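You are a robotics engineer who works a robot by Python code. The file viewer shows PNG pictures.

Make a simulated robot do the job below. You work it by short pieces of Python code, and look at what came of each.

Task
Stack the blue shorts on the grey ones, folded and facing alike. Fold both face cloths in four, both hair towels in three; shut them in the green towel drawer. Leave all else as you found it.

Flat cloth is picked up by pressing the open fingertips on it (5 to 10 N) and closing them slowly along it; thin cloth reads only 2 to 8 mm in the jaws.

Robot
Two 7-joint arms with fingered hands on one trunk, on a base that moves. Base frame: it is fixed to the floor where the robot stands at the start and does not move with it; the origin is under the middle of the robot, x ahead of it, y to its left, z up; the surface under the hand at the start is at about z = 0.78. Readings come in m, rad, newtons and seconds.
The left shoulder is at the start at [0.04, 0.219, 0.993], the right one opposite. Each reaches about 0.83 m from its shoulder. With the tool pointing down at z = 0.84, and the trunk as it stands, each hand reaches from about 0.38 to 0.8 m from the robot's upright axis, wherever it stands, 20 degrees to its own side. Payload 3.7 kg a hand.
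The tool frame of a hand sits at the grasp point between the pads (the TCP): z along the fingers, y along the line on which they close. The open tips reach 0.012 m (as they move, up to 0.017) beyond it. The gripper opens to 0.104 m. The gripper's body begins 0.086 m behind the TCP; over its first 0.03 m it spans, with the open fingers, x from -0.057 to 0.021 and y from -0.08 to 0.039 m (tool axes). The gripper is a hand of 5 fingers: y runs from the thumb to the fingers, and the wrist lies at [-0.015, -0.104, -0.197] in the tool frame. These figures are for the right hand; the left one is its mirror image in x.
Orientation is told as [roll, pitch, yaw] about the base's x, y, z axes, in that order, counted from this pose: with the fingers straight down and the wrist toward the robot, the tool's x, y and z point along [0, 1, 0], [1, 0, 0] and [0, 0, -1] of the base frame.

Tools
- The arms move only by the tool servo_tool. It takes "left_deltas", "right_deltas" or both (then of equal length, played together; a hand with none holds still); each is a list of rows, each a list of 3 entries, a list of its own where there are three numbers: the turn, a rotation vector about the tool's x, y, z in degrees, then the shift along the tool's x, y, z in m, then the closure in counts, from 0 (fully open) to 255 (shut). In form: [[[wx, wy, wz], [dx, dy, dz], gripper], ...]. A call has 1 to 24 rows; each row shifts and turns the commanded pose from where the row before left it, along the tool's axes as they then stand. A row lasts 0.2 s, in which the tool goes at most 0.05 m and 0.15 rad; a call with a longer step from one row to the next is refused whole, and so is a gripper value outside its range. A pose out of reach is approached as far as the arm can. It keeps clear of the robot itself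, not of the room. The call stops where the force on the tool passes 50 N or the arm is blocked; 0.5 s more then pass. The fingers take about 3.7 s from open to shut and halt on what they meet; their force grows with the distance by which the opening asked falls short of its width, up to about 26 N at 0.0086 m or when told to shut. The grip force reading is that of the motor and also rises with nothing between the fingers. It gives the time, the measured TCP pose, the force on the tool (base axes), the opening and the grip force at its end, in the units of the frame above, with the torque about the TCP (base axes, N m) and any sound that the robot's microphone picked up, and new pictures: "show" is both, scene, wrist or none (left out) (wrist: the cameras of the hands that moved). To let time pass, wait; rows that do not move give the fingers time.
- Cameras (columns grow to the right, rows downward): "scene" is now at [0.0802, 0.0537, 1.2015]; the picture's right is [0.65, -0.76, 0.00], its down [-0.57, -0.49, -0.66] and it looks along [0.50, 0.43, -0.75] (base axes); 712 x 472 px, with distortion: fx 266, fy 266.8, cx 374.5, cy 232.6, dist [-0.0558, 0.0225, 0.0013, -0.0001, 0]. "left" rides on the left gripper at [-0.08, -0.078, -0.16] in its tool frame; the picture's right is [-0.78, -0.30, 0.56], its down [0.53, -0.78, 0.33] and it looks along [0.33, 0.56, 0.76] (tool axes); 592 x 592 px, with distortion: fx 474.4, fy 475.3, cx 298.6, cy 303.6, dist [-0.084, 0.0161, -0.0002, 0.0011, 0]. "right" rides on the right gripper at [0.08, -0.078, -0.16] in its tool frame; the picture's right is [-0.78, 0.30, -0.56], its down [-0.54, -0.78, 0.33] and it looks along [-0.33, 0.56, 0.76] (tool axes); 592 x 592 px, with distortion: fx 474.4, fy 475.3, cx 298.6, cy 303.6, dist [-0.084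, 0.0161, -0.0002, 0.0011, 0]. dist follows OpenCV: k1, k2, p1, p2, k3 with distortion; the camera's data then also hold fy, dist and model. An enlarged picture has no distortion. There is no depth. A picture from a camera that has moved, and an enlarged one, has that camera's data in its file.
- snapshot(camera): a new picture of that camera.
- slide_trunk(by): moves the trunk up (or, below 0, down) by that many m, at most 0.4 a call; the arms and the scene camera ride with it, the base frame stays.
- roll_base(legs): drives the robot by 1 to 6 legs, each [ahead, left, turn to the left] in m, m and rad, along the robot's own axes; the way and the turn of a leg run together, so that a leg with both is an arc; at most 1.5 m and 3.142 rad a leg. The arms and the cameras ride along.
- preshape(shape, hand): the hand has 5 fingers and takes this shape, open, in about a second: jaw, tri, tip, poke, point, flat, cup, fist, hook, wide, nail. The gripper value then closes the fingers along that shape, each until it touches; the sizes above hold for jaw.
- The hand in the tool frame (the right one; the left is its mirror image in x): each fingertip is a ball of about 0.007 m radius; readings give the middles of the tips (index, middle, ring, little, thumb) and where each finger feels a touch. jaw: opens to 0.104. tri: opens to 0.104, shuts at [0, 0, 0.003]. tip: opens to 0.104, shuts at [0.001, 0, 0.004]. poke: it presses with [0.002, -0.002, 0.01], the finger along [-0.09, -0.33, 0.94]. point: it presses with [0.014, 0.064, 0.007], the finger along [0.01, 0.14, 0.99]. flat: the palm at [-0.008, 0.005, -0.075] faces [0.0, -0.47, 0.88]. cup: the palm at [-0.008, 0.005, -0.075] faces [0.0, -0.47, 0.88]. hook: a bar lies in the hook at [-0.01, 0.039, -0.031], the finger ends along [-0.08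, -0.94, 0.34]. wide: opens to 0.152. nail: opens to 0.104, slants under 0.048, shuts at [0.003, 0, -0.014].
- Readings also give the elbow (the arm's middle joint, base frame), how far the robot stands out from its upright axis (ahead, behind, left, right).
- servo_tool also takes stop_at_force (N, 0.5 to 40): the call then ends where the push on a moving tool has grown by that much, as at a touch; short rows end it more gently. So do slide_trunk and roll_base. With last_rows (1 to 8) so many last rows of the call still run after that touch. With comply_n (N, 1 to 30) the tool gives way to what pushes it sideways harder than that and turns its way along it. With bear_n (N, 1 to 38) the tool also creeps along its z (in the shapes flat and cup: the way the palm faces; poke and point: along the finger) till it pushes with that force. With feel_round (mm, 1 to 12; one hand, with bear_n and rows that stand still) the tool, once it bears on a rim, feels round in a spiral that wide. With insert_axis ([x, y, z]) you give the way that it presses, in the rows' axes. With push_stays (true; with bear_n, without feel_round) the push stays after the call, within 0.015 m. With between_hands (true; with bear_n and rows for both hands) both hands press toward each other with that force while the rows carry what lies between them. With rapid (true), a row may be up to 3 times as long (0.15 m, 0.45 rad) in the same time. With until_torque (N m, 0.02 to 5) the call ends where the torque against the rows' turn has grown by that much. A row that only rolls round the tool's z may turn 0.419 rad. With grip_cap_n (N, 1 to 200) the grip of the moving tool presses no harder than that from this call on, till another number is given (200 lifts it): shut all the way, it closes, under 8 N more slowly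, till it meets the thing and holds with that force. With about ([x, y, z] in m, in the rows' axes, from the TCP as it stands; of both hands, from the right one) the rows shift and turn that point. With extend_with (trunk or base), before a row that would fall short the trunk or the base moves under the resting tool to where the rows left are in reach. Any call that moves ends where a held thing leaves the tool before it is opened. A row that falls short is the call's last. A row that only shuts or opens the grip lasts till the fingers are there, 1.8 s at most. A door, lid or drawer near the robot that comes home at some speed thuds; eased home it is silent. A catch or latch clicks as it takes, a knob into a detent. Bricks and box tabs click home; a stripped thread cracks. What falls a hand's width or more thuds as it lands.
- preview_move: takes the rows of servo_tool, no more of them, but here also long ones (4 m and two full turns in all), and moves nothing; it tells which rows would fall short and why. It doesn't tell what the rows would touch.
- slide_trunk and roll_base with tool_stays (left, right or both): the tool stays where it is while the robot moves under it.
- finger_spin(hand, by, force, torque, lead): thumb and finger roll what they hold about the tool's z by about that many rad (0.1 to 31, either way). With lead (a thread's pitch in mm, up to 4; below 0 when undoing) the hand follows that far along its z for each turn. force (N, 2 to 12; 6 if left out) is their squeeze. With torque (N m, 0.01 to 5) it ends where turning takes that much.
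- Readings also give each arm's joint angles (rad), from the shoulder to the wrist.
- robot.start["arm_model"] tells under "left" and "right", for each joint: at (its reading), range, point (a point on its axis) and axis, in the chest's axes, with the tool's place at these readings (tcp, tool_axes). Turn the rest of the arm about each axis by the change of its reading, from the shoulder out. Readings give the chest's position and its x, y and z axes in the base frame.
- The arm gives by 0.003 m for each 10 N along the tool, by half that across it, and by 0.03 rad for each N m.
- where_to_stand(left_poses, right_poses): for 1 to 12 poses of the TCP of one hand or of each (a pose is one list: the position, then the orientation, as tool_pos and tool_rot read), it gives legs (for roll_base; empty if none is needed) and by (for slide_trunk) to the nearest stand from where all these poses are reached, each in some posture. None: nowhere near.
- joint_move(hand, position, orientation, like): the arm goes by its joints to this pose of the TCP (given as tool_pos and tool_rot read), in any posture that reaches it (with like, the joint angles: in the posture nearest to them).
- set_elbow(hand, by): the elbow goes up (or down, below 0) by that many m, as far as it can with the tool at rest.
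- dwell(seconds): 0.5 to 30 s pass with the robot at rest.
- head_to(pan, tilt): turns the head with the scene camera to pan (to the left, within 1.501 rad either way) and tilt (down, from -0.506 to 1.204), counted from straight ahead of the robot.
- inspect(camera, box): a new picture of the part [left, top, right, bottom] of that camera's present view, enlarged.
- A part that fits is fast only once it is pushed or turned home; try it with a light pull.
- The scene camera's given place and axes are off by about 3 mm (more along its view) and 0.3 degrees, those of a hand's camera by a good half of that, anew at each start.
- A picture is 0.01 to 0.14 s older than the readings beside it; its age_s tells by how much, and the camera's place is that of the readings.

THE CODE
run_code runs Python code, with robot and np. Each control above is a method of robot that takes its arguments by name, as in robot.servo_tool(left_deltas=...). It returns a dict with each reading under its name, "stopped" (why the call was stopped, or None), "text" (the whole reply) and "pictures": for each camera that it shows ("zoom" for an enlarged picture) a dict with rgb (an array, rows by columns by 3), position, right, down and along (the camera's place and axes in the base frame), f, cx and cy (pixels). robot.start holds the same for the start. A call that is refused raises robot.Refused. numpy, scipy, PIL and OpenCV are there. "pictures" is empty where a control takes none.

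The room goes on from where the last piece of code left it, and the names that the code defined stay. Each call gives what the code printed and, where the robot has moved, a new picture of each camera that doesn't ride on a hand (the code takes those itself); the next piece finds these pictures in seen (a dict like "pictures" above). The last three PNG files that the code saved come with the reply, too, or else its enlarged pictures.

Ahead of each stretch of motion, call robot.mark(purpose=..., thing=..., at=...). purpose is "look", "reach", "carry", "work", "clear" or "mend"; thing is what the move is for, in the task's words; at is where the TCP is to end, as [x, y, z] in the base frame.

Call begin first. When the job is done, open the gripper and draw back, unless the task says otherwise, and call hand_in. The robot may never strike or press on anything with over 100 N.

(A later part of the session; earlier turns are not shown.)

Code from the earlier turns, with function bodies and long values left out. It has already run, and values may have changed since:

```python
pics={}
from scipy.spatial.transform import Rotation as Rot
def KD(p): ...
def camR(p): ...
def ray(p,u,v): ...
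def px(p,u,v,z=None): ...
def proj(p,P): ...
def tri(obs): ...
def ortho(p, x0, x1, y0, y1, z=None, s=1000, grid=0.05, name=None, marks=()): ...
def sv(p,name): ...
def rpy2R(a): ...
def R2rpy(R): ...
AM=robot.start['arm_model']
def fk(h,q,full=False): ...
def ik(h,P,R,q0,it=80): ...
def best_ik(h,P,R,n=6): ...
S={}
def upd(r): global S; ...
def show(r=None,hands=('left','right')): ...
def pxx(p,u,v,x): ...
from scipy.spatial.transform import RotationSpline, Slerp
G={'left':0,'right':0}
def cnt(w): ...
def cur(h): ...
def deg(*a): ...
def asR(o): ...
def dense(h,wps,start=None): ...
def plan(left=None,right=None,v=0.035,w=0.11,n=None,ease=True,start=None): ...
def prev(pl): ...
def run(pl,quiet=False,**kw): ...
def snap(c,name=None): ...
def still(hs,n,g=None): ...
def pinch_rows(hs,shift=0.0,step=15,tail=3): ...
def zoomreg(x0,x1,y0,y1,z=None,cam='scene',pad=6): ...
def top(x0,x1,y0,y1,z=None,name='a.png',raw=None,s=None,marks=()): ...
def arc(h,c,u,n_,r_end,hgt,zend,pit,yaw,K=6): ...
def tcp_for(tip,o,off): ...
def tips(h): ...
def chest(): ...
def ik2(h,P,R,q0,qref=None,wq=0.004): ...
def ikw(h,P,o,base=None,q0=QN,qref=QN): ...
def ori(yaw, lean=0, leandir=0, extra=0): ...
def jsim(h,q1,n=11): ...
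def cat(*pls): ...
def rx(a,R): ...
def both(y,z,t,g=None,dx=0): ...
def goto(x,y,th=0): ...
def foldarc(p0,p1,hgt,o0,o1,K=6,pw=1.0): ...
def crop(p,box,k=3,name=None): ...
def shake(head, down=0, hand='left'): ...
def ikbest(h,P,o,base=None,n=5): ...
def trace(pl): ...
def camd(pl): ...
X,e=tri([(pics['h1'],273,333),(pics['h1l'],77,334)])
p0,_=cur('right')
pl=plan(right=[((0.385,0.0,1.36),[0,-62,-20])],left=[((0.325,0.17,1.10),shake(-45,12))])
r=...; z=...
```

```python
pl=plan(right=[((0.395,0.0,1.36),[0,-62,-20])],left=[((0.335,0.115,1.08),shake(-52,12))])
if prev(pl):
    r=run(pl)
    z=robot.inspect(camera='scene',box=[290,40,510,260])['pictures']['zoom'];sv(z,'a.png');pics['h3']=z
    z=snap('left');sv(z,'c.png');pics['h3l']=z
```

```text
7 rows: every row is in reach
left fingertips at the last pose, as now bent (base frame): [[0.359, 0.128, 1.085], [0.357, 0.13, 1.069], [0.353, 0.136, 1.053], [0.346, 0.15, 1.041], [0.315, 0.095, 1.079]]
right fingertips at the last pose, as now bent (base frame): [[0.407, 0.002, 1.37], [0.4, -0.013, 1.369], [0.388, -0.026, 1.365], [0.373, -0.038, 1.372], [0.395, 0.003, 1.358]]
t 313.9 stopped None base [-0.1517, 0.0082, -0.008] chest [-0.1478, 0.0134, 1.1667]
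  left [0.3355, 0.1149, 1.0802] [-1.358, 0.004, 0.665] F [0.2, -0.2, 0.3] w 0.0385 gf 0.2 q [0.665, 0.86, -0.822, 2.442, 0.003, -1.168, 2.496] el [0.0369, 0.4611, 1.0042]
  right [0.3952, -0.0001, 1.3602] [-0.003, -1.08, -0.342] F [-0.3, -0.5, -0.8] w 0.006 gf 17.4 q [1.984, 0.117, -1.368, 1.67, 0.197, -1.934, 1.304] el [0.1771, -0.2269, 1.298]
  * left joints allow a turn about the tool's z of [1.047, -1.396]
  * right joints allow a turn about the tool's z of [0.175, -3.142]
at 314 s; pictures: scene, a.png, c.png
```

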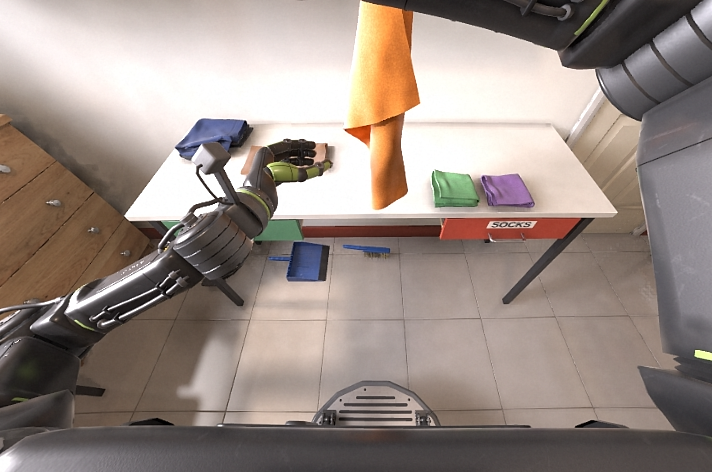

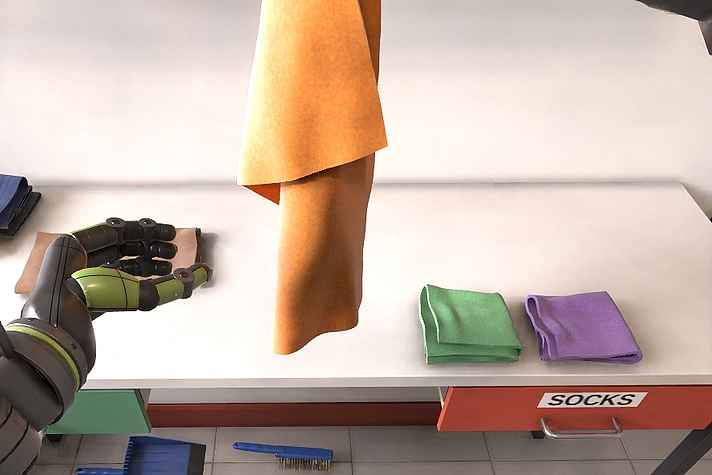

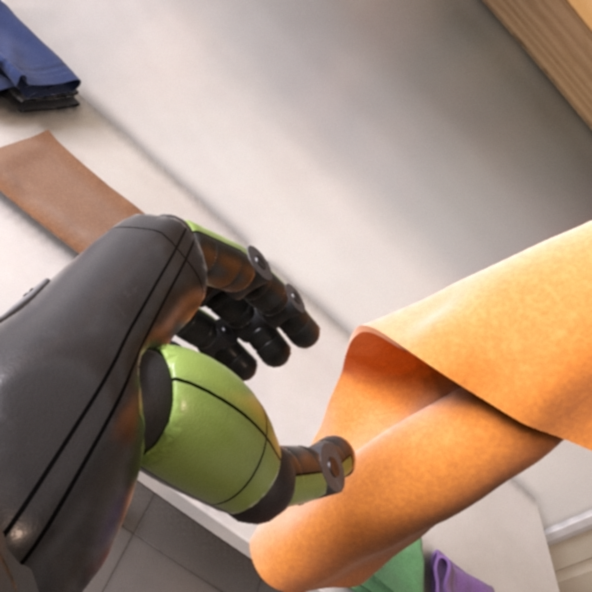

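```python
import time
for i in range(3):
    time.sleep(0.6)
    z=robot.inspect(camera='scene',box=[320,0,460,160])['pictures']['zoom']
    m=(z['rgb'][...,0].astype(int)-z['rgb'][...,2]>70)
    ys,xs=np.nonzero(m[:, :]);print(z['rgb'].shape,xs.min(),xs.max(),ys[xs.argmax()])
sv(z,'a.png');pics['h4']=z
z=snap('left');sv(z,'c.png');pics['h4l']=z
z=snap('right');sv(z,'b.png');pics['h4r']=z
```

```text
(475, 712, 3) 142 426 308
(475, 712, 3) 141 431 300
(475, 712, 3) 141 431 299
at 319 s; pictures: a.png, c.png, b.png
```

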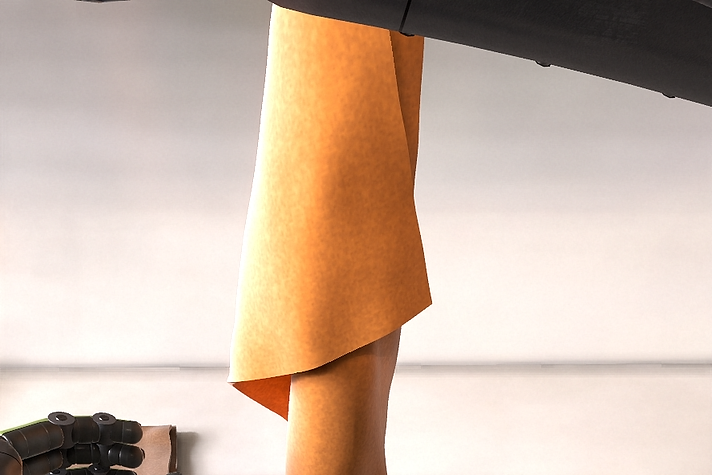

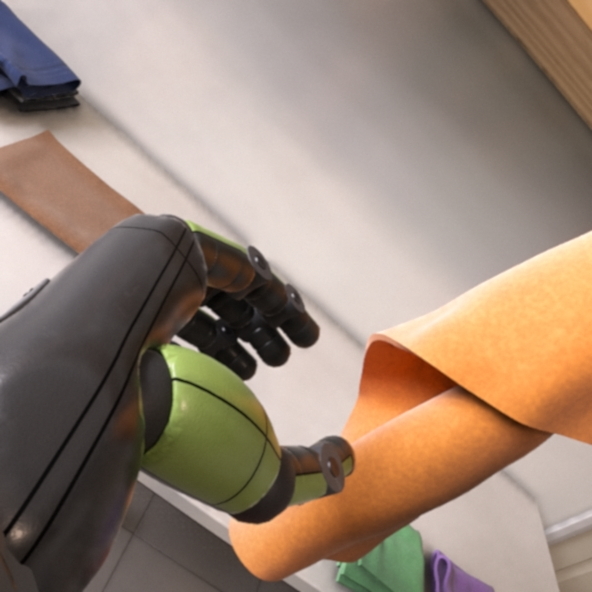

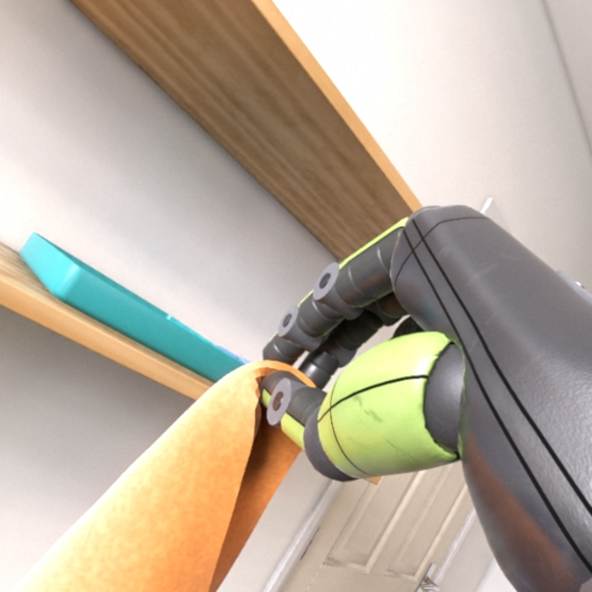

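```python
A=pics['h4'];B=pics['h4l']
eA=[(229,381),(260,378),(290,373),(320,366),(350,352),(380,337),(405,322),(432,304)]
eB=np.array([(370,336),(385,335),(405,345),(430,365),(458,385),(490,406),(520,423),(555,434),(591,444)],float)
t=np.linspace(0,len(eB)-1,400);eBd=np.stack([np.interp(t,np.arange(len(eB)),eB[:,i]) for i in range(2)],1)
g=cur('right')[0]
for a in eA:
    best=min(((tri([(A,*a),(B,*b)])[1][0],i) for i,b in enumerate(eBd)))
    X,e=tri([(A,*a),(B,*eBd[best[1]])]);print(a,eBd[best[1]].round(),X.round(3),round(e[0],4),round(np.linalg.norm(X-g),3))
w=ray(A,432,304);o=np.array(A['position'])
for s in np.arange(0.40,0.60,0.02):
    X=o+s*w;print(X.round(3),round(np.linalg.norm(X-g),3),proj(B,X[None])[0].round())
print(A['position'],B['position'])
```

```text
(229, 381) [579. 441.] [0.31  0.054 1.151] 0.0 0.232
(260, 378) [385. 335.] [0.485 0.05  1.049] 0.0 0.328
(290, 373) [549. 432.] [0.353 0.023 1.131] 0.0 0.235
(320, 366) [383. 335.] [0.601 0.001 0.992] 0.0 0.422
(350, 352) [583. 442.] [ 0.375 -0.012  1.131] 0.0 0.23
(380, 337) [591. 444.] [ 0.391 -0.032  1.13 ] 0.0017 0.233
(405, 322) [591. 444.] [ 0.41  -0.049  1.127] 0.0043 0.239
(432, 304) [591. 444.] [ 0.431 -0.069  1.123] 0.0078 0.249
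[ 0.302 -0.046  1.196] 0.194 [889. 571.]
[ 0.32  -0.049  1.187] 0.195 [820. 536.]
[ 0.338 -0.051  1.178] 0.198 [768. 509.]
[ 0.355 -0.054  1.169] 0.202 [726. 487.]
[ 0.373 -0.057  1.161] 0.209 [692. 469.]
[ 0.391 -0.06   1.152] 0.217 [662. 453.]
[ 0.409 -0.063  1.143] 0.226 [637. 440.]
[ 0.426 -0.066  1.135] 0.237 [615. 428.]
[ 0.444 -0.069  1.126] 0.249 [595. 418.]
[ 0.462 -0.072  1.117] 0.262 [578. 409.]
[-0.053  0.013  1.37 ] [0.188 0.176 1.192]
at 319 s; pictures: none, as the robot has not moved
```

```python
oR=ori(-10,22,-100,-5)
pl=plan(right=[((0.385,0.0,1.13),oR)],left=[((0.32,0.17,0.93),shake(-42,15))],w=0.09)
print(camd(pl))
q,e,el,m=ikbest('right',(0.385,0,1.13),oR,n=1);print(q,e,el,m)
if prev(pl):
    robot.mark(purpose='work',thing='orange hair towel (let the short edge swing open)',at=[0.385,0,1.13])
    r=run(pl)
    time.sleep(1.5)
    z=robot.inspect(camera='scene',box=[270,60,490,280])['pictures']['zoom'];sv(z,'a.png');pics['h5']=z
    z=snap('left');sv(z,'c.png');pics['h5l']=z
    z=snap('right');sv(z,'b.png');pics['h5r']=z
```

```text
[0.191 0.193 0.196 0.201 0.206 0.211 0.216 0.221 0.226 0.23  0.235 0.24
 0.245 0.249 0.25 ]
[ 1.831  0.031 -1.441  1.36   0.976 -1.957  1.14 ] 0.0001 [ 0.197 -0.2    1.251] 0.05
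14 rows: every row is in reach
left fingertips at the last pose, as now bent (base frame): [[0.343, 0.187, 0.935], [0.339, 0.19, 0.919], [0.333, 0.195, 0.903], [0.324, 0.208, 0.892], [0.304, 0.147, 0.929]]
right fingertips at the last pose, as now bent (base frame): [[0.4, 0.002, 1.124], [0.395, -0.013, 1.131], [0.386, -0.025, 1.14], [0.385, -0.035, 1.158], [0.384, 0.003, 1.129]]
t 324.8 stopped None base [-0.1517, 0.0082, -0.008] chest [-0.1482, 0.0136, 1.1665]
  left [0.3205, 0.1697, 0.9302] [-1.314, -0.003, 0.832] F [0.1, 0.0, 0.0] w 0.0385 gf 0.1 q [0.077, 0.815, -0.689, 2.276, -0.552, -0.937, 2.653] el [-0.0749, 0.4531, 0.9419]
  right [0.3846, 0.0008, 1.1293] [-0.381, -0.082, -0.147] F [0.5, 0.4, -0.9] w 0.006 gf 18.0 q [1.965, 0.044, -1.62, 1.37, 1.169, -1.831, 1.222] el [0.1819, -0.203, 1.2879]
  * left joints allow a turn about the tool's z of [3.491, -1.92]
  * right joints allow a turn about the tool's z of [0.873, -2.094]
at 327 s; pictures: scene, a.png, c.png, b.png
```

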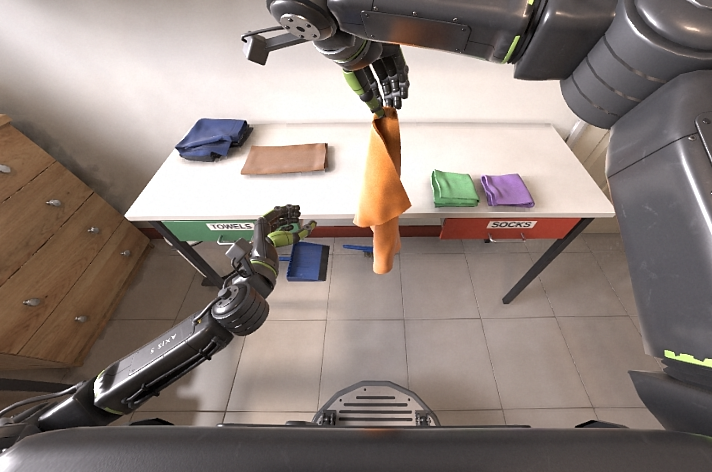

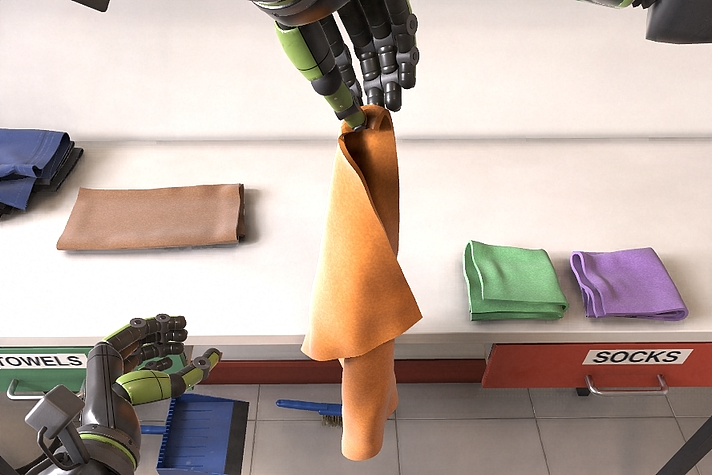

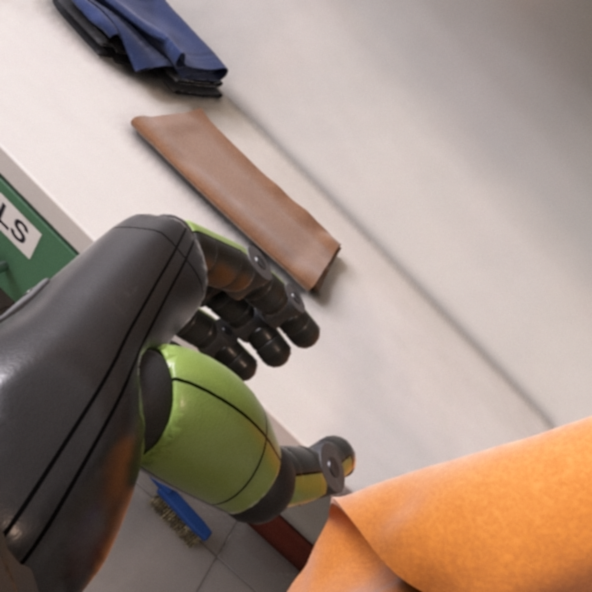

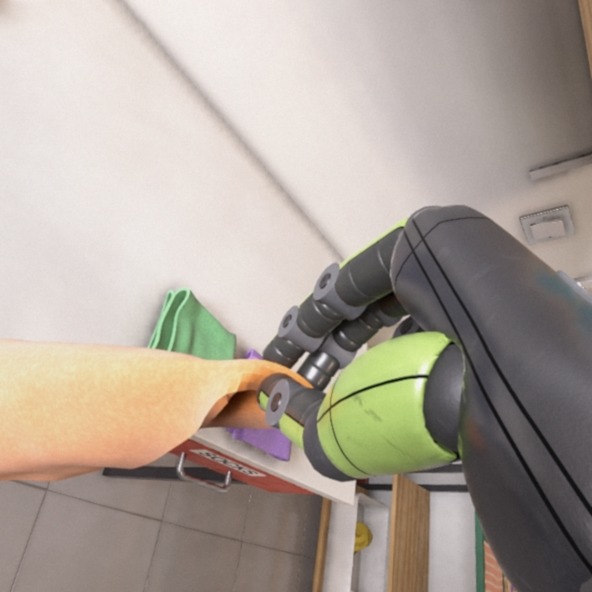

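```python
A=robot.inspect(camera='scene',box=[335,165,435,265])['pictures']['zoom'];sv(A,'a.png');pics['h6']=A
B=robot.inspect(camera='left',box=[270,400,462,592])['pictures']['zoom'];sv(B,'c.png');pics['h6l']=B
g=cur('right')[0]
X,e=tri([(pics['h5'],302,350),(pics['h5l'],333,497)]);print('fold',X,e,np.linalg.norm(X-g))
def sph(p,u,v,d):
    w=ray(p,u,v);o=np.array(p['position']);b=w@(g-o);c=(g-o)@(g-o)-d*d
    D=b*b-c
    return o+w*(b+np.sqrt(max(D,0))),D
for nm,uv,ds in [('corner',(422,316),(0.24,0.25,0.26)),('e1',(390,339),(0.245,0.255,0.265)),('e2',(360,354),(0.25,0.26,0.27)),('front',(325,361),(0.26,0.27,0.28)),('bottom',(362,460),(0.48,0.5,0.52))]:
    print(nm,[sph(pics['h5'],*uv,d)[0].round(3).tolist() for d in ds])
```

```text
fold [0.434 0.067 0.783] [0.00022353583945219023, 0.0002235358394523783] 0.3562270629820877
corner [[0.385, -0.078, 0.903], [0.394, -0.08, 0.893], [0.403, -0.082, 0.883]]
e1 [[0.362, -0.041, 0.889], [0.371, -0.042, 0.878], [0.38, -0.044, 0.868]]
e2 [[0.345, -0.007, 0.883], [0.355, -0.008, 0.871], [0.364, -0.008, 0.86]]
front [[0.342, 0.032, 0.875], [0.351, 0.033, 0.863], [0.36, 0.033, 0.852]]
bottom [[0.337, -0.015, 0.652], [0.348, -0.016, 0.631], [0.36, -0.017, 0.61]]
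at 329 s; pictures: a.png, c.png
```

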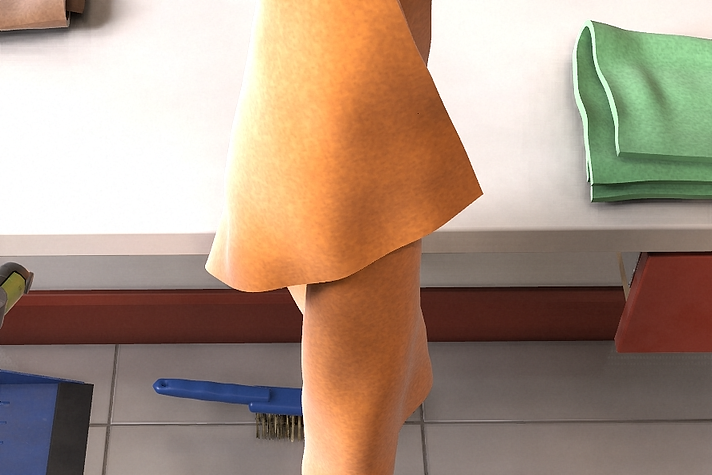

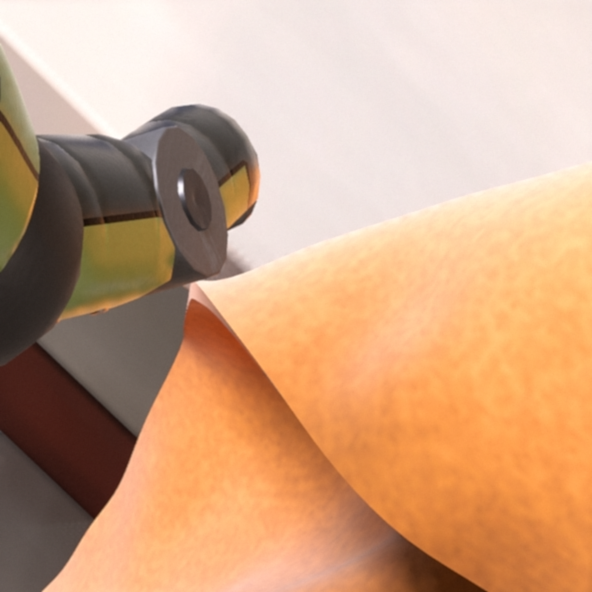

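```python
print(np.round(AM['left']['range'],2))
for z in (0.9,1.0,1.12):
  for x,y in ((0.40,-0.03),(0.40,0.08),(0.48,0.05)):
    for yaw in (-30,0):
      s=''
      for pit in (-110,-125,-140):
        R=Rot.from_euler('z',yaw,degrees=True).as_matrix()@Rot.from_euler('y',pit,degrees=True).as_matrix()@asR([0,0,0])
        q,e,el,m=ikbest('left',(x,y,z),R,n=2)
        s+=' | %d e%.3f m%.2f %s'%(pit,e,m,np.round(q,1))
      print(z,x,y,yaw,s)
```

```text
[[-1.15  2.97]
 [-0.4   2.57]
 [-2.57  2.57]
 [ 0.03  2.51]
 [-2.86  2.86]
 [-2.01  2.01]
 [-3.    3.  ]]
0.9 0.4 -0.03 -30  | -110 e0.001 m0.24 [ 0.5 -0.2 -0.6  0.5  0.2  1.6  0. ] | -125 e0.038 m0.11 [ 0.7 -0.3 -0.6  0.1  0.2  1.9  0. ] | -140 e0.081 m0.05 [ 0.6 -0.3 -0.4  0.2  0.   2.   0.1]
0.9 0.4 -0.03 0  | -110 e0.002 m0.12 [ 0.7 -0.3 -1.6  0.3 -1.7 -1.8  2.6] | -125 e0.041 m0.05 [ 0.7 -0.3 -1.6  0.1 -1.8 -2.   2.6] | -140 e0.080 m0.05 [ 0.6 -0.3 -0.7  0.2 -2.8 -2.   2.6]
0.9 0.4 0.08 -30  | -110 e0.001 m0.49 [ 0.4  0.1 -0.6  0.8  0.2  1.5  0.2] | -125 e0.021 m0.05 [ 0.7 -0.1 -0.5  0.2  0.3  2.   0.2] | -140 e0.065 m0.05 [ 0.6 -0.1 -0.2  0.4  0.   2.   0.3]
0.9 0.4 0.08 0  | -110 e0.000 m0.26 [ 0.6  0.1 -1.4  0.8 -1.9 -1.7  2.5] | -125 e0.017 m0.05 [ 0.6 -0.1 -0.8  0.2 -2.5 -2.   2.8] | -140 e0.061 m0.05 [ 0.6 -0.1 -0.6  0.4 -2.8 -2.   2.8]
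0.9 0.48 0.05 -30  | -110 e0.023 m0.12 [ 0.8 -0.1 -0.6  0.2  0.3  1.6  0.2] | -125 e0.066 m0.10 [ 0.8 -0.1 -0.6  0.1  0.3  1.8  0.2] | -140 e0.108 m0.10 [ 0.8 -0.1 -0.6  0.1  0.3  1.9  0.2]
0.9 0.48 0.05 0  | -110 e0.020 m0.11 [ 0.8 -0.2 -1.6  0.1 -1.6 -1.7  2.8] | -125 e0.062 m0.10 [ 0.8 -0.2 -1.6  0.1 -1.6 -1.8  2.8] | -140 e0.103 m0.08 [ 0.8 -0.2 -0.5  0.1  0.3  1.9 -0.3]
1.0 0.4 -0.03 -30  | -110 e0.000 m0.31 [ 0.8  0.2 -1.4  1.1 -2.  -1.4  2.7] | -125 e0.001 m0.22 [ 0.6 -0.2 -0.6  0.6  0.2  1.6  0. ] | -140 e0.031 m0.05 [ 0.8 -0.3 -0.4  0.2  0.1  2.   0.1]
1.0 0.4 -0.03 0  | -110 e0.000 m0.43 [ 0.7  0.  -1.3  1.1 -1.9 -1.5  2.1] | -125 e0.001 m0.13 [ 0.8 -0.2 -1.5  0.5 -1.9 -1.9  2.4] | -140 e0.030 m0.05 [ 0.8 -0.3 -0.7  0.3 -2.8 -2.   2.6]
1.0 0.4 0.08 -30  | -110 e0.000 m0.58 [ 0.3  0.2 -0.5  1.3  0.2  1.1  0.1] | -125 e0.001 m0.46 [ 0.5  0.1 -0.5  0.9  0.2  1.5  0.2] | -140 e0.012 m0.05 [ 0.7 -0.1 -0.3  0.4  0.1  2.   0.3]
1.0 0.4 0.08 0  | -110 e0.000 m0.55 [ 0.6  0.3 -1.2  1.3 -2.  -1.5  2.2] | -125 e0.000 m0.23 [ 0.7  0.2 -1.3  0.9 -2.1 -1.8  2.4] | -140 e0.009 m0.05 [ 0.7 -0.2 -0.3  0.4  0.1  2.  -0.3]
1.0 0.48 0.05 -30  | -110 e0.001 m0.43 [ 0.6  0.  -0.5  0.8  0.2  1.2  0.2] | -125 e0.019 m0.12 [ 0.9 -0.1 -0.5  0.2  0.3  1.8  0.2] | -140 e0.061 m0.10 [ 0.9 -0.2 -0.5  0.1  0.3  1.9  0.2]
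1.0 0.48 0.05 0  | -110 e0.000 m0.47 [ 0.8  0.1 -1.4  0.8 -1.8 -1.5  2.4] | -125 e0.014 m0.12 [ 0.9 -0.2 -1.6  0.2 -1.6 -1.8  2.8] | -140 e0.056 m0.09 [ 0.9 -0.2 -0.5  0.1  0.3  1.9 -0.3]
1.12 0.4 -0.03 -30  | -110 e0.000 m0.51 [ 0.9  0.3 -1.3  1.5 -1.9 -1.1  2.5] | -125 e0.000 m0.32 [ 0.9  0.2 -1.4  1.2 -2.  -1.5  2.7] | -140 e0.001 m0.14 [ 1.  -0.1 -1.5  0.7 -2.  -1.9  2.9]
1.12 0.4 -0.03 0  | -110 e0.000 m0.51 [ 0.8  0.1 -1.2  1.5 -1.9 -1.3  1.9] | -125 e0.000 m0.46 [ 0.9  0.1 -1.3  1.1 -2.  -1.5  2.1] | -140 e0.001 m0.16 [ 1.  -0.1 -1.4  0.7 -2.  -1.8  2.3]
1.12 0.4 0.08 -30  | -110 e0.000 m0.32 [ 0.8  0.6 -1.2  1.6 -2.  -1.1  2.7] | -125 e0.000 m0.50 [ 0.5  0.1 -0.4  1.4  0.2  1.1  0.1] | -140 e0.001 m0.40 [ 0.6 -0.  -0.4  1.   0.2  1.5  0.1]
1.12 0.4 0.08 0  | -110 e0.000 m0.80 [ 0.7  0.4 -1.1  1.7 -1.9 -1.2  2. ] | -125 e0.000 m0.57 [ 0.8  0.3 -1.2  1.4 -2.1 -1.4  2.2] | -140 e0.000 m0.33 [ 0.6 -0.1 -0.4  1.   0.2  1.5 -0.4]
1.12 0.48 0.05 -30  | -110 e0.000 m0.48 [ 0.6  0.1 -0.4  1.2  0.2  0.8  0.2] | -125 e0.001 m0.38 [ 0.8 -0.  -0.5  0.8  0.3  1.3  0.2] | -140 e0.015 m0.13 [ 1.1 -0.2 -0.5  0.2  0.3  1.8  0.2]
1.12 0.48 0.05 0  | -110 e0.000 m0.64 [ 0.9  0.2 -1.2  1.3 -1.8 -1.3  2.2] | -125 e0.000 m0.44 [ 1.   0.1 -1.3  0.9 -1.9 -1.6  2.4] | -140 e0.010 m0.14 [ 1.  -0.2 -0.5  0.2  0.3  1.8 -0.3]
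at 329 s; pictures: none, as the robot has not moved
```

```python
def yp(yaw,pit,roll=0):
    return Rot.from_euler('z',yaw,degrees=True).as_matrix()@Rot.from_euler('y',pit,degrees=True).as_matrix()@asR([0,0,0])@Rot.from_euler('z',roll,degrees=True).as_matrix()
for P in [(0.37,0.03,1.29),(0.37,0.0,1.29),(0.37,0.05,1.31)]:
  for yaw,ex in [(-30,-35),(-30,-45),(-40,-40),(-25,-30)]:
    o=ori(yaw,15,yaw-90,ex)
    q,e,el,m=ikbest('right',P,o,n=1);print(P,yaw,ex,e,m,q.round(2))
oL=yp(-10,-125)
sl=Slerp([0,1],Rot.from_matrix([cur('left')[1],oL]))
print(np.degrees((Rot.from_matrix(cur('left')[1]).inv()*Rot.from_matrix(oL)).magnitude()))
pl=plan(left=[((0.32,0.14,0.96),sl(0.5).as_matrix()),((0.30,0.0,1.0),oL)],right=[((0.375,0.015,1.22),ori(-22,18,-112,-25)),((0.37,0.03,1.30),ori(-30,15,-120,-42))])
prev(pl)
```

```text
(0.37, 0.03, 1.29) -30 -35 0.0 0.05 [ 2.28 -0.15 -1.68  1.24  1.04 -1.96  1.38]
(0.37, 0.03, 1.29) -30 -45 0.0 0.05 [ 2.29 -0.13 -1.74  1.39  0.93 -1.96  1.46]
(0.37, 0.03, 1.29) -40 -40 0.0001 0.05 [ 2.36 -0.28 -1.89  1.11  1.18 -1.96  1.46]
(0.37, 0.03, 1.29) -25 -30 0.0 0.07 [ 2.25 -0.1  -1.6   1.25  1.04 -1.94  1.31]
(0.37, 0.0, 1.29) -30 -35 0.0 0.05 [ 2.29 -0.05 -1.69  1.36  1.05 -1.96  1.4 ]
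(0.37, 0.0, 1.29) -30 -45 0.0 0.05 [ 2.3  -0.04 -1.75  1.5   0.94 -1.96  1.48]
(0.37, 0.0, 1.29) -40 -40 0.0001 0.05 [ 2.38 -0.18 -1.89  1.24  1.18 -1.96  1.49]
(0.37, 0.0, 1.29) -25 -30 0.0 0.06 [ 2.24 -0.01 -1.59  1.36  1.04 -1.95  1.32]
(0.37, 0.05, 1.31) -30 -35 0.0001 0.05 [ 2.29 -0.23 -1.64  1.09  1.01 -1.96  1.29]
(0.37, 0.05, 1.31) -30 -45 0.0 0.05 [ 2.29 -0.2  -1.69  1.26  0.9  -1.96  1.37]
(0.37, 0.05, 1.31) -40 -40 0.0017 0.05 [ 2.36 -0.35 -1.85  0.96  1.14 -1.96  1.36]
(0.37, 0.05, 1.31) -25 -30 0.0001 0.09 [ 2.28 -0.19 -1.59  1.1   1.05 -1.92  1.25]
108.71971857203948
19 rows: every row is in reach
left fingertips at the last pose, as now bent (base frame): [[0.287, -0.003, 1.024], [0.29, 0.013, 1.024], [0.29, 0.031, 1.022], [0.281, 0.047, 1.017], [0.319, -0.003, 0.978]]
right fingertips at the last pose, as now bent (base frame): [[0.385, 0.03, 1.304], [0.375, 0.016, 1.308], [0.361, 0.006, 1.311], [0.349, -0.002, 1.325], [0.37, 0.033, 1.297]]
at 329 s; pictures: scene
```

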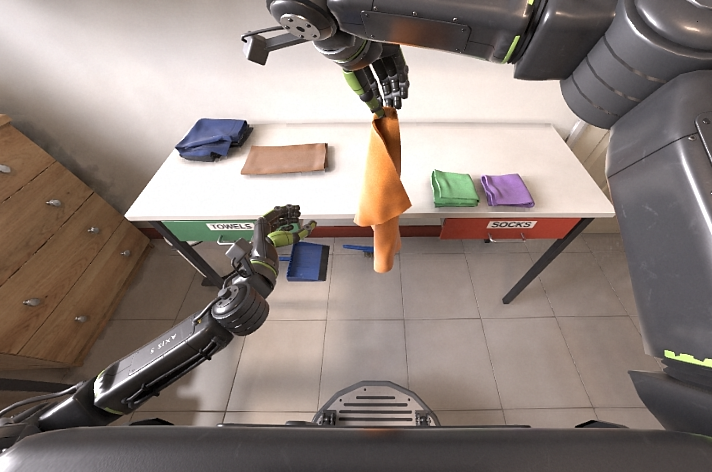

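```python
oL=yp(-10,-125)
pl=plan(left=[((0.29,0.12,0.955),sl(0.5).as_matrix(),cnt(0.04)),((0.285,-0.01,1.0),oL,cnt(0.045))],right=[((0.378,0.015,1.22),ori(-22,18,-112,-25)),((0.375,0.03,1.30),ori(-30,15,-120,-42))])
if prev(pl):
    robot.mark(purpose='reach',thing='orange hair towel (second corner of the short edge)',at=[0.36,-0.03,1.08])
    r=run(pl)
    time.sleep(2)
    z=robot.inspect(camera='scene',box=[290,40,490,240])['pictures']['zoom'];sv(z,'a.png');pics['h7']=z
    z=snap('left');sv(z,'c.png');pics['h7l']=z
```

```text
19 rows: every row is in reach
left fingertips at the last pose, as now bent (base frame): [[0.273, -0.014, 1.024], [0.276, 0.003, 1.024], [0.275, 0.02, 1.022], [0.266, 0.037, 1.017], [0.304, -0.013, 0.978]]
right fingertips at the last pose, as now bent (base frame): [[0.39, 0.03, 1.304], [0.38, 0.016, 1.308], [0.366, 0.006, 1.311], [0.354, -0.002, 1.325], [0.375, 0.033, 1.297]]
t 333.9 stopped None base [-0.1517, 0.0082, -0.008] chest [-0.1481, 0.0128, 1.1662]
  left [0.286, -0.009, 0.9998] [-3.142, -0.96, 2.97] F [0.1, -0.4, 0.1] w 0.044 gf 0.0 q [0.443, 0.15, -1.182, 1.278, -2.429, -1.585, 2.311] el [0.034, 0.259, 0.884]
  right [0.3758, 0.0296, 1.3001] [-0.346, -0.703, -0.295] F [0.3, 0.1, -0.8] w 0.006 gf 17.9 q [2.314, -0.136, -1.737, 1.312, 0.988, -1.923, 1.412] el [0.1201, -0.146, 1.3749]
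  * left joints allow a turn about the tool's z of [2.443, -1.047]
  * right joints allow a turn about the tool's z of [0.349, -2.269]
at 335 s; pictures: scene, a.png, c.png
```

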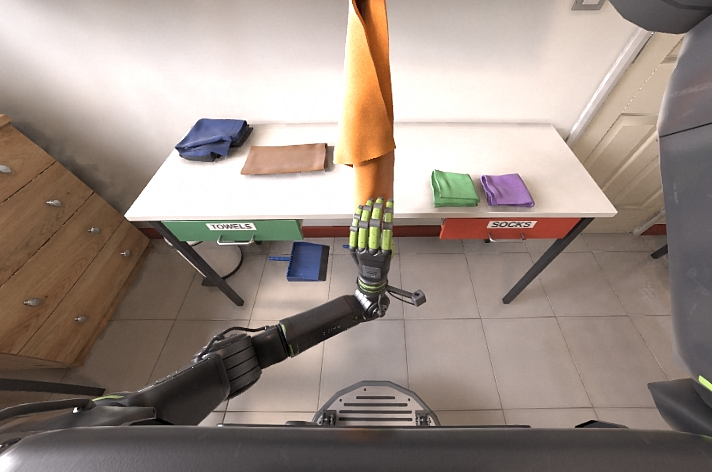

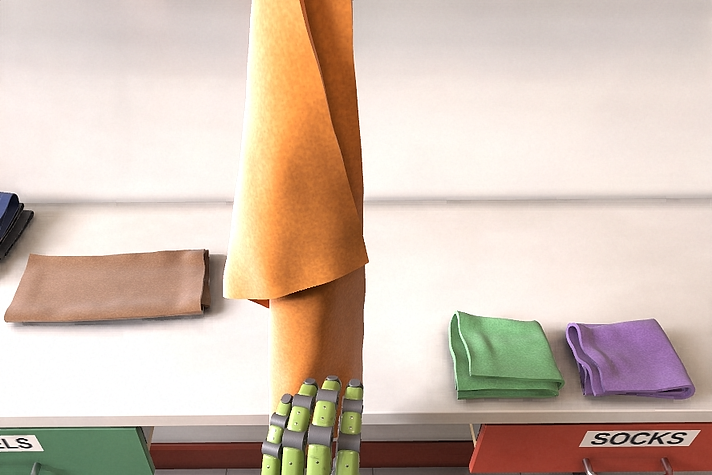

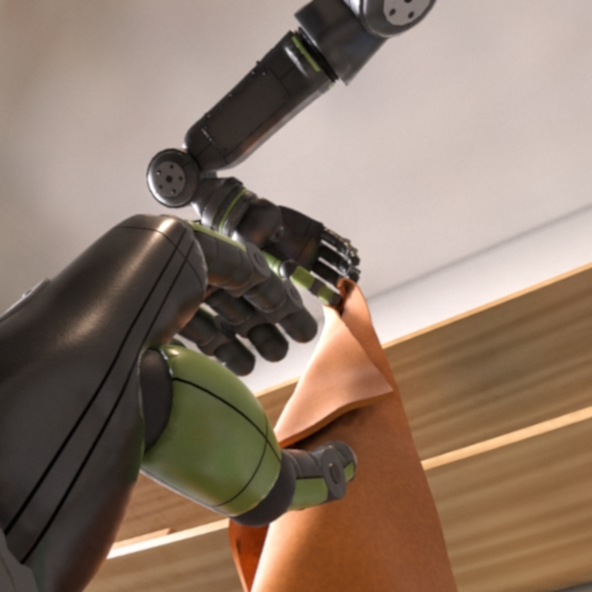

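```python
A=robot.inspect(camera='scene',box=[330,110,420,200])['pictures']['zoom'];sv(A,'a.png');pics['h8']=A
B=robot.inspect(camera='left',box=[240,290,460,510])['pictures']['zoom'];sv(B,'c.png');pics['h8l']=B
g=cur('right')[0]
X,e=tri([(pics['h7'],368,261),(pics['h7l'],393,391)]);print(X,e,np.linalg.norm(X-g),pics['h7l']['position'])
```

```text
[ 0.36  -0.026  1.08 ] [0.002232153068364498, 0.00223215306836443] 0.22742681164773063 [ 0.187 -0.074  0.844]
at 335 s; pictures: a.png, c.png
```

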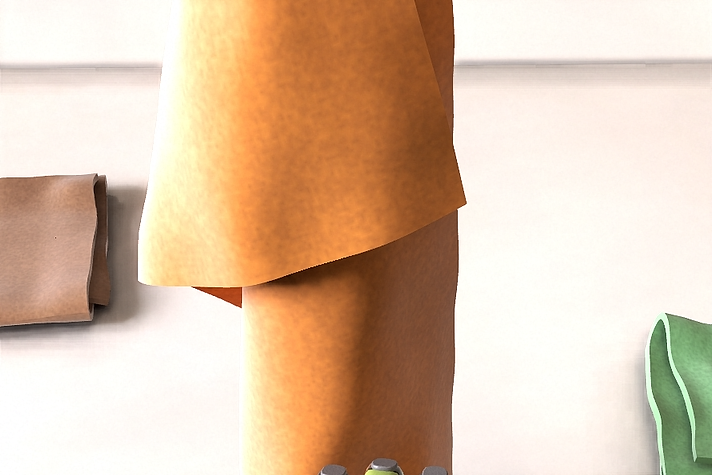

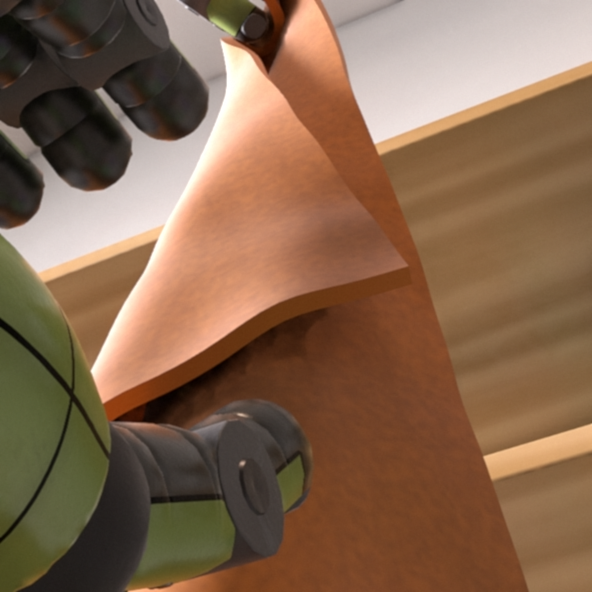

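```python
A=pics['h8'];B=pics['h8l']
def match(A,eA,B,eB):
    eB=np.array(eB,float);t=np.linspace(0,len(eB)-1,300);eBd=np.stack([np.interp(t,np.arange(len(eB)),eB[:,i]) for i in range(2)],1)
    for a in eA:
        best=min(((tri([(A,*a),(B,*b)])[1][0],i) for i,b in enumerate(eBd)))
        X,e=tri([(A,*a),(B,*eBd[best[1]])]);print(a,eBd[best[1]].round(),X.round(3),round(e[0],4))
print(tri([(A,466,203),(B,408,267)]))
print('lower edge');match(A,[(440,215),(410,231),(380,246),(340,259),(300,270)],B,[(408,267),(350,284),(285,299),(240,325),(170,370),(105,403)])
print('short edge');match(A,[(458,165),(448,120),(435,65)],B,[(408,267),(370,215),(320,150),(280,90)])
print('body right');match(A,[(457,260),(455,350),(453,440)],B,[(378,150),(415,270),(450,380),(485,460),(527,590)])
print('body left');match(A,[(243,330),(243,400)],pics['h7l'],[(270,525),(262,555),(252,590)])
```

```text
(array([ 0.359, -0.026,  1.08 ]), [0.002351977620900635, 0.002351977620900627])
lower edge
(440, 215) [388. 273.] [ 0.357 -0.02   1.077] 0.0
(410, 231) [339. 287.] [ 0.353 -0.009  1.073] 0.0
(380, 246) [289. 298.] [0.349 0.001 1.07 ] 0.0
(340, 259) [231. 331.] [0.348 0.015 1.065] 0.0
(300, 270) [175. 367.] [0.348 0.03  1.06 ] 0.0
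short edge
(458, 165) [408. 267.] [ 0.367 -0.024  1.09 ] 0.0019
(448, 120) [408. 267.] [ 0.376 -0.021  1.101] 0.0013
(435, 65) [408. 267.] [ 0.386 -0.017  1.116] 0.0005
body right
(457, 260) [437. 338.] [ 0.361 -0.027  1.055] 0.0
(455, 350) [527. 590.] [ 0.375 -0.031  1.001] 0.0004
(453, 440) [527. 590.] [ 0.348 -0.033  0.978] 0.0039
body left
(243, 330) [270. 525.] [0.367 0.056 1.016] 0.0027
(243, 400) [261. 558.] [0.359 0.055 0.989] 0.0
at 335 s; pictures: none, as the robot has not moved
```

```python
X,_=tri([(A,466,203),(B,408,267)])
def foot(p,u,v,X):
    w=ray(p,u,v);o=np.array(p['position']);return o+w*(w@(X-o))
dA=foot(B,408,267,X)-foot(A,466,203,X);print(dA)
A2=dict(A);A2['position']=np.array(A['position'])+dA
print(tri([(A2,466,203),(B,408,267)]))
print('lower edge');match(A2,[(440,215),(410,231),(380,246),(340,259),(300,270)],B,[(408,267),(350,284),(285,299),(240,325),(170,370),(105,403)])
print('short edge');match(A2,[(458,165),(448,120),(435,65),(420,5)],B,[(408,267),(370,215),(320,150),(280,90)])
print('body right');match(A2,[(454,20),(455,100),(457,260),(455,350),(453,440)],B,[(345,70),(378,150),(415,270),(450,380),(485,460),(527,590)])
```

```text
[-0.     0.005 -0.001]
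(array([ 0.359, -0.024,  1.079]), [8.355534721610419e-17, 2.797157557069881e-17])
lower edge
(440, 215) [367. 279.] [ 0.356 -0.015  1.076] 0.0
(410, 231) [318. 291.] [ 0.352 -0.005  1.073] 0.0
(380, 246) [270. 307.] [0.349 0.006 1.069] 0.0
(340, 259) [214. 342.] [0.349 0.02  1.064] 0.0
(300, 270) [156. 377.] [0.348 0.034 1.059] 0.0001
short edge
(458, 165) [395. 249.] [ 0.363 -0.021  1.092] 0.0
(448, 120) [379. 227.] [ 0.365 -0.016  1.107] 0.0
(435, 65) [359. 201.] [ 0.368 -0.011  1.125] 0.0
(420, 5) [340. 176.] [ 0.37  -0.006  1.144] 0.0
body right
(454, 20) [395. 205.] [ 0.379 -0.018  1.134] 0.0
(455, 100) [415. 269.] [ 0.38  -0.02   1.106] 0.0
(457, 260) [512. 542.] [ 0.394 -0.026  1.029] 0.0
(455, 350) [527. 590.] [ 0.375 -0.028  1.   ] 0.0027
(453, 440) [527. 590.] [ 0.348 -0.031  0.978] 0.0062
at 335 s; pictures: none, as the robot has not moved
```

```python
oL=yp(-8,-128)
off=np.array(S['left_fingertips'][4]);print(off)
P1=tcp_for([0.367,-0.012,1.056],oL,off)
pl=plan(left=[(P1+[-0.012,0,-0.015],oL),(P1,oL)],v=0.022)
if prev(pl):
    r=run(pl)
    time.sleep(0.8)
    A=robot.inspect(camera='scene',box=[330,110,420,200])['pictures']['zoom'];sv(A,'a.png');pics['h9']=A
    B=robot.inspect(camera='left',box=[220,280,480,540])['pictures']['zoom'];sv(B,'c.png');pics['h9l']=B
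    print(tips('left').round(3))
```

```text
[ 0.    -0.03   0.003]
6 rows: every row is in reach
left fingertips at the last pose, as now bent (base frame): [[0.331, -0.014, 1.103], [0.332, 0.003, 1.103], [0.332, 0.02, 1.101], [0.323, 0.035, 1.095], [0.367, -0.013, 1.055]]
t 336.6 stopped None base [-0.1517, 0.0082, -0.008] chest [-0.1477, 0.0126, 1.1662]
  left [0.3465, -0.0107, 1.0775] [3.136, -0.908, 3.006] F [0.4, -0.1, 0.2] w 0.044 gf 0.1 q [0.616, 0.12, -1.11, 1.276, -2.356, -1.464, 2.314] el [0.0822, 0.25, 0.9131]
  * left joints allow a turn about the tool's z of [2.269, -1.047]
[[ 0.331 -0.015  1.103]
 [ 0.333  0.002  1.103]
 [ 0.332  0.019  1.101]
 [ 0.323  0.035  1.096]
 [ 0.367 -0.013  1.056]]
at 337 s; pictures: scene, a.png, c.png
```

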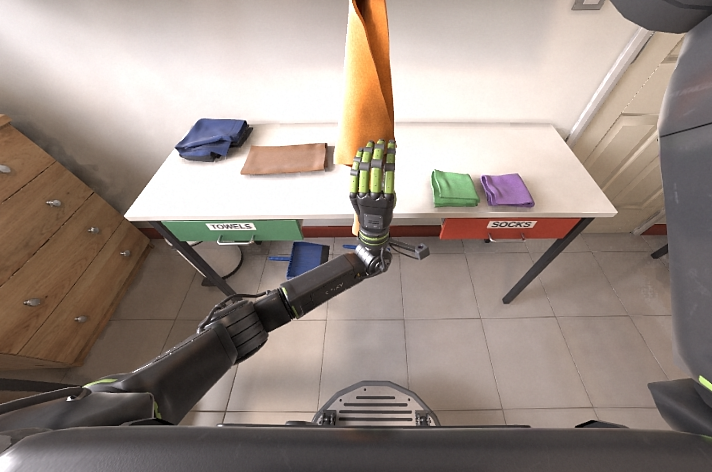

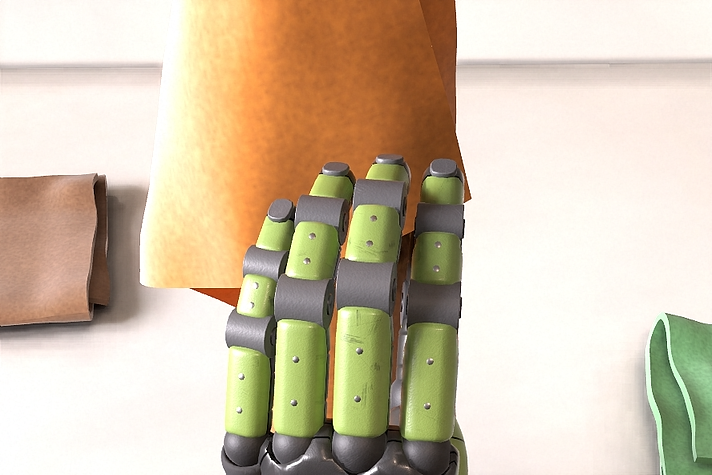

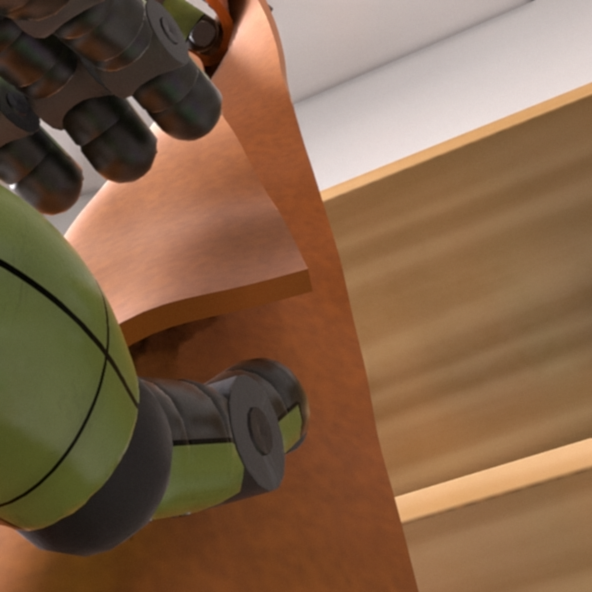

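```python
X,e=tri([(A,471,197),(B,309,270)]);Xl=foot(B,309,270,X);print(X,e,Xl)
P2=tcp_for([Xl[0]+0.009,Xl[1]+0.014,Xl[2]-0.002],oL,off)
P3=tcp_for([Xl[0]+0.010,Xl[1]+0.021,Xl[2]+0.019],oL,off)
pl=plan(left=[(P2,oL),(P3,oL)],v=0.012)
if prev(pl):
    r=run(pl)
    time.sleep(0.5)
    A=robot.inspect(camera='scene',box=[330,90,420,180])['pictures']['zoom'];sv(A,'a.png');pics['h10']=A
    B=robot.inspect(camera='left',box=[220,280,480,540])['pictures']['zoom'];sv(B,'c.png');pics['h10l']=B
    print(tips('left').round(3))
```

```text
[ 0.362 -0.028  1.08 ] [0.0024905886745701924, 0.0024905886745701746] [ 0.361 -0.026  1.08 ]
6 rows: every row is in reach
left fingertips at the last pose, as now bent (base frame): [[0.335, -0.005, 1.145], [0.336, 0.012, 1.146], [0.335, 0.029, 1.143], [0.327, 0.044, 1.138], [0.371, -0.004, 1.098]]
t 338.3 stopped None base [-0.1517, 0.0082, -0.008] chest [-0.1477, 0.0127, 1.1662]
  left [0.3505, -0.0009, 1.12] [3.138, -0.909, 3.004] F [0.4, -0.2, 0.0] w 0.044 gf 0.1 q [0.649, 0.168, -1.079, 1.415, -2.306, -1.354, 2.265] el [0.0889, 0.2659, 0.921]
  * left joints allow a turn about the tool's z of [2.269, -1.222]
[[ 0.335 -0.005  1.145]
 [ 0.337  0.012  1.146]
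 [ 0.336  0.029  1.143]
 [ 0.327  0.045  1.138]
 [ 0.371 -0.004  1.099]]
at 339 s; pictures: scene, a.png, c.png
```

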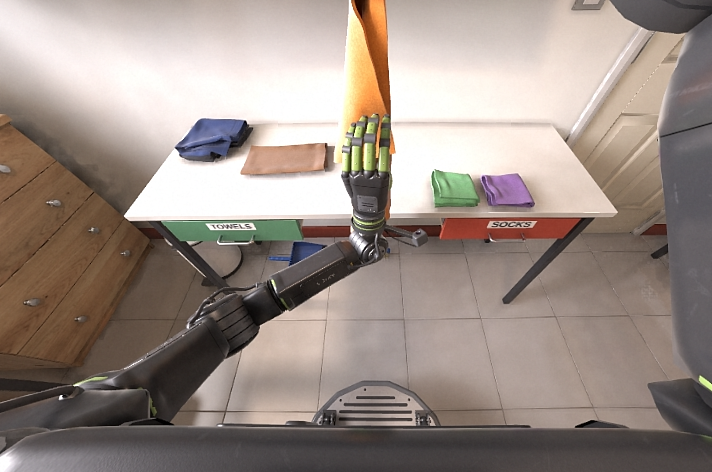

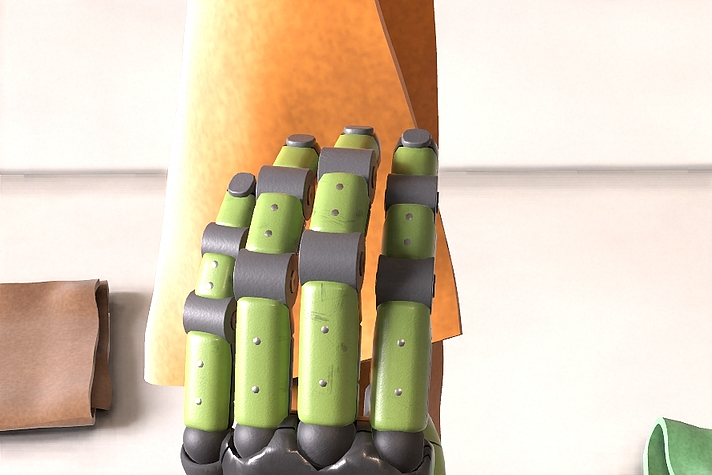

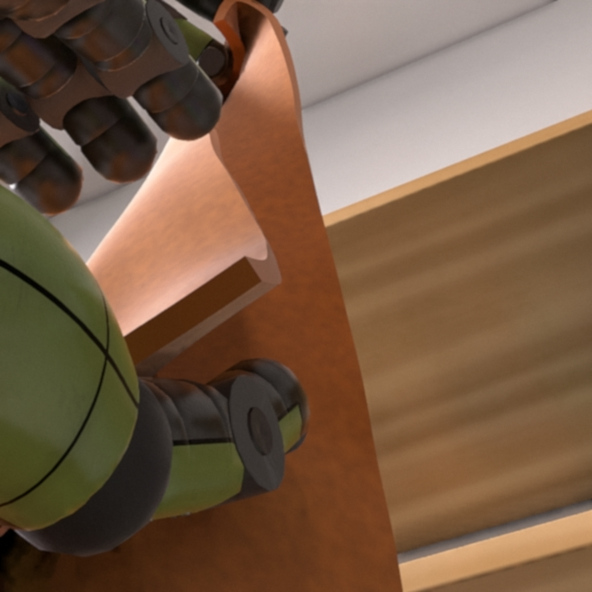

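```python
X,e=tri([(A,462,333),(B,246,258)]);Xl=foot(B,246,258,X);p,R=cur('left');print(X,e,Xl,R.T@(Xl-p))
for a,b in [((448,255),(268,245))]:
    X2,e=tri([(A,*a),(B,*b)]);print(X2,e,R.T@(foot(B,*b,X2)-p))
```

```text
[ 0.336 -0.024  1.086] [0.0025018257205386214, 0.0025018257205386635] [ 0.336 -0.021  1.085] [-0.022 -0.02  -0.031]
[ 0.349 -0.019  1.108] [0.0017061144960783144, 0.0017061144960782784] [-0.017 -0.01  -0.008]
at 339 s; pictures: none, as the robot has not moved
```

```python
n=10;gs=np.linspace(G['left'],255,n+1)[1:]
rows=[[[0,0,0],[0.003/n,-0.018/n,-0.006/n],int(round(g))] for g in gs]+[[[0,0,0],[0,0,0],255] for _ in range(3)]
r=run({'left_deltas':rows},grip_cap_n=18)
print(S['left_fingertips'])
A=robot.inspect(camera='scene',box=[330,90,420,180])['pictures']['zoom'];sv(A,'a.png')
B=robot.inspect(camera='left',box=[220,280,480,540])['pictures']['zoom'];sv(B,'c.png')
```

```text
t 342.2 stopped None base [-0.1517, 0.0082, -0.008] chest [-0.1477, 0.0127, 1.1662]
  left [0.3568, 0.0012, 1.1021] [3.137, -0.907, 3.004] F [0.2, -0.3, 0.7] w 0.0 gf 18.5 q [0.649, 0.157, -1.091, 1.339, -2.316, -1.408, 2.306] el [0.0901, 0.262, 0.9211]
  * left_mean force [0.24, -0.26, 0.6]
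  * right_mean force [0.17, -0.01, -1.27]
  * left joints allow a turn about the tool's z of [2.269, -1.047]
[[-0.0058, 0.0016, 0.0046], [0.013, 0.0027, 0.0053], [0.0279, -0.0006, 0.001], [0.0424, 0.0018, -0.0116], [0.0012, -0.0092, 0.0034]]
at 342 s; pictures: scene, a.png, c.png
```

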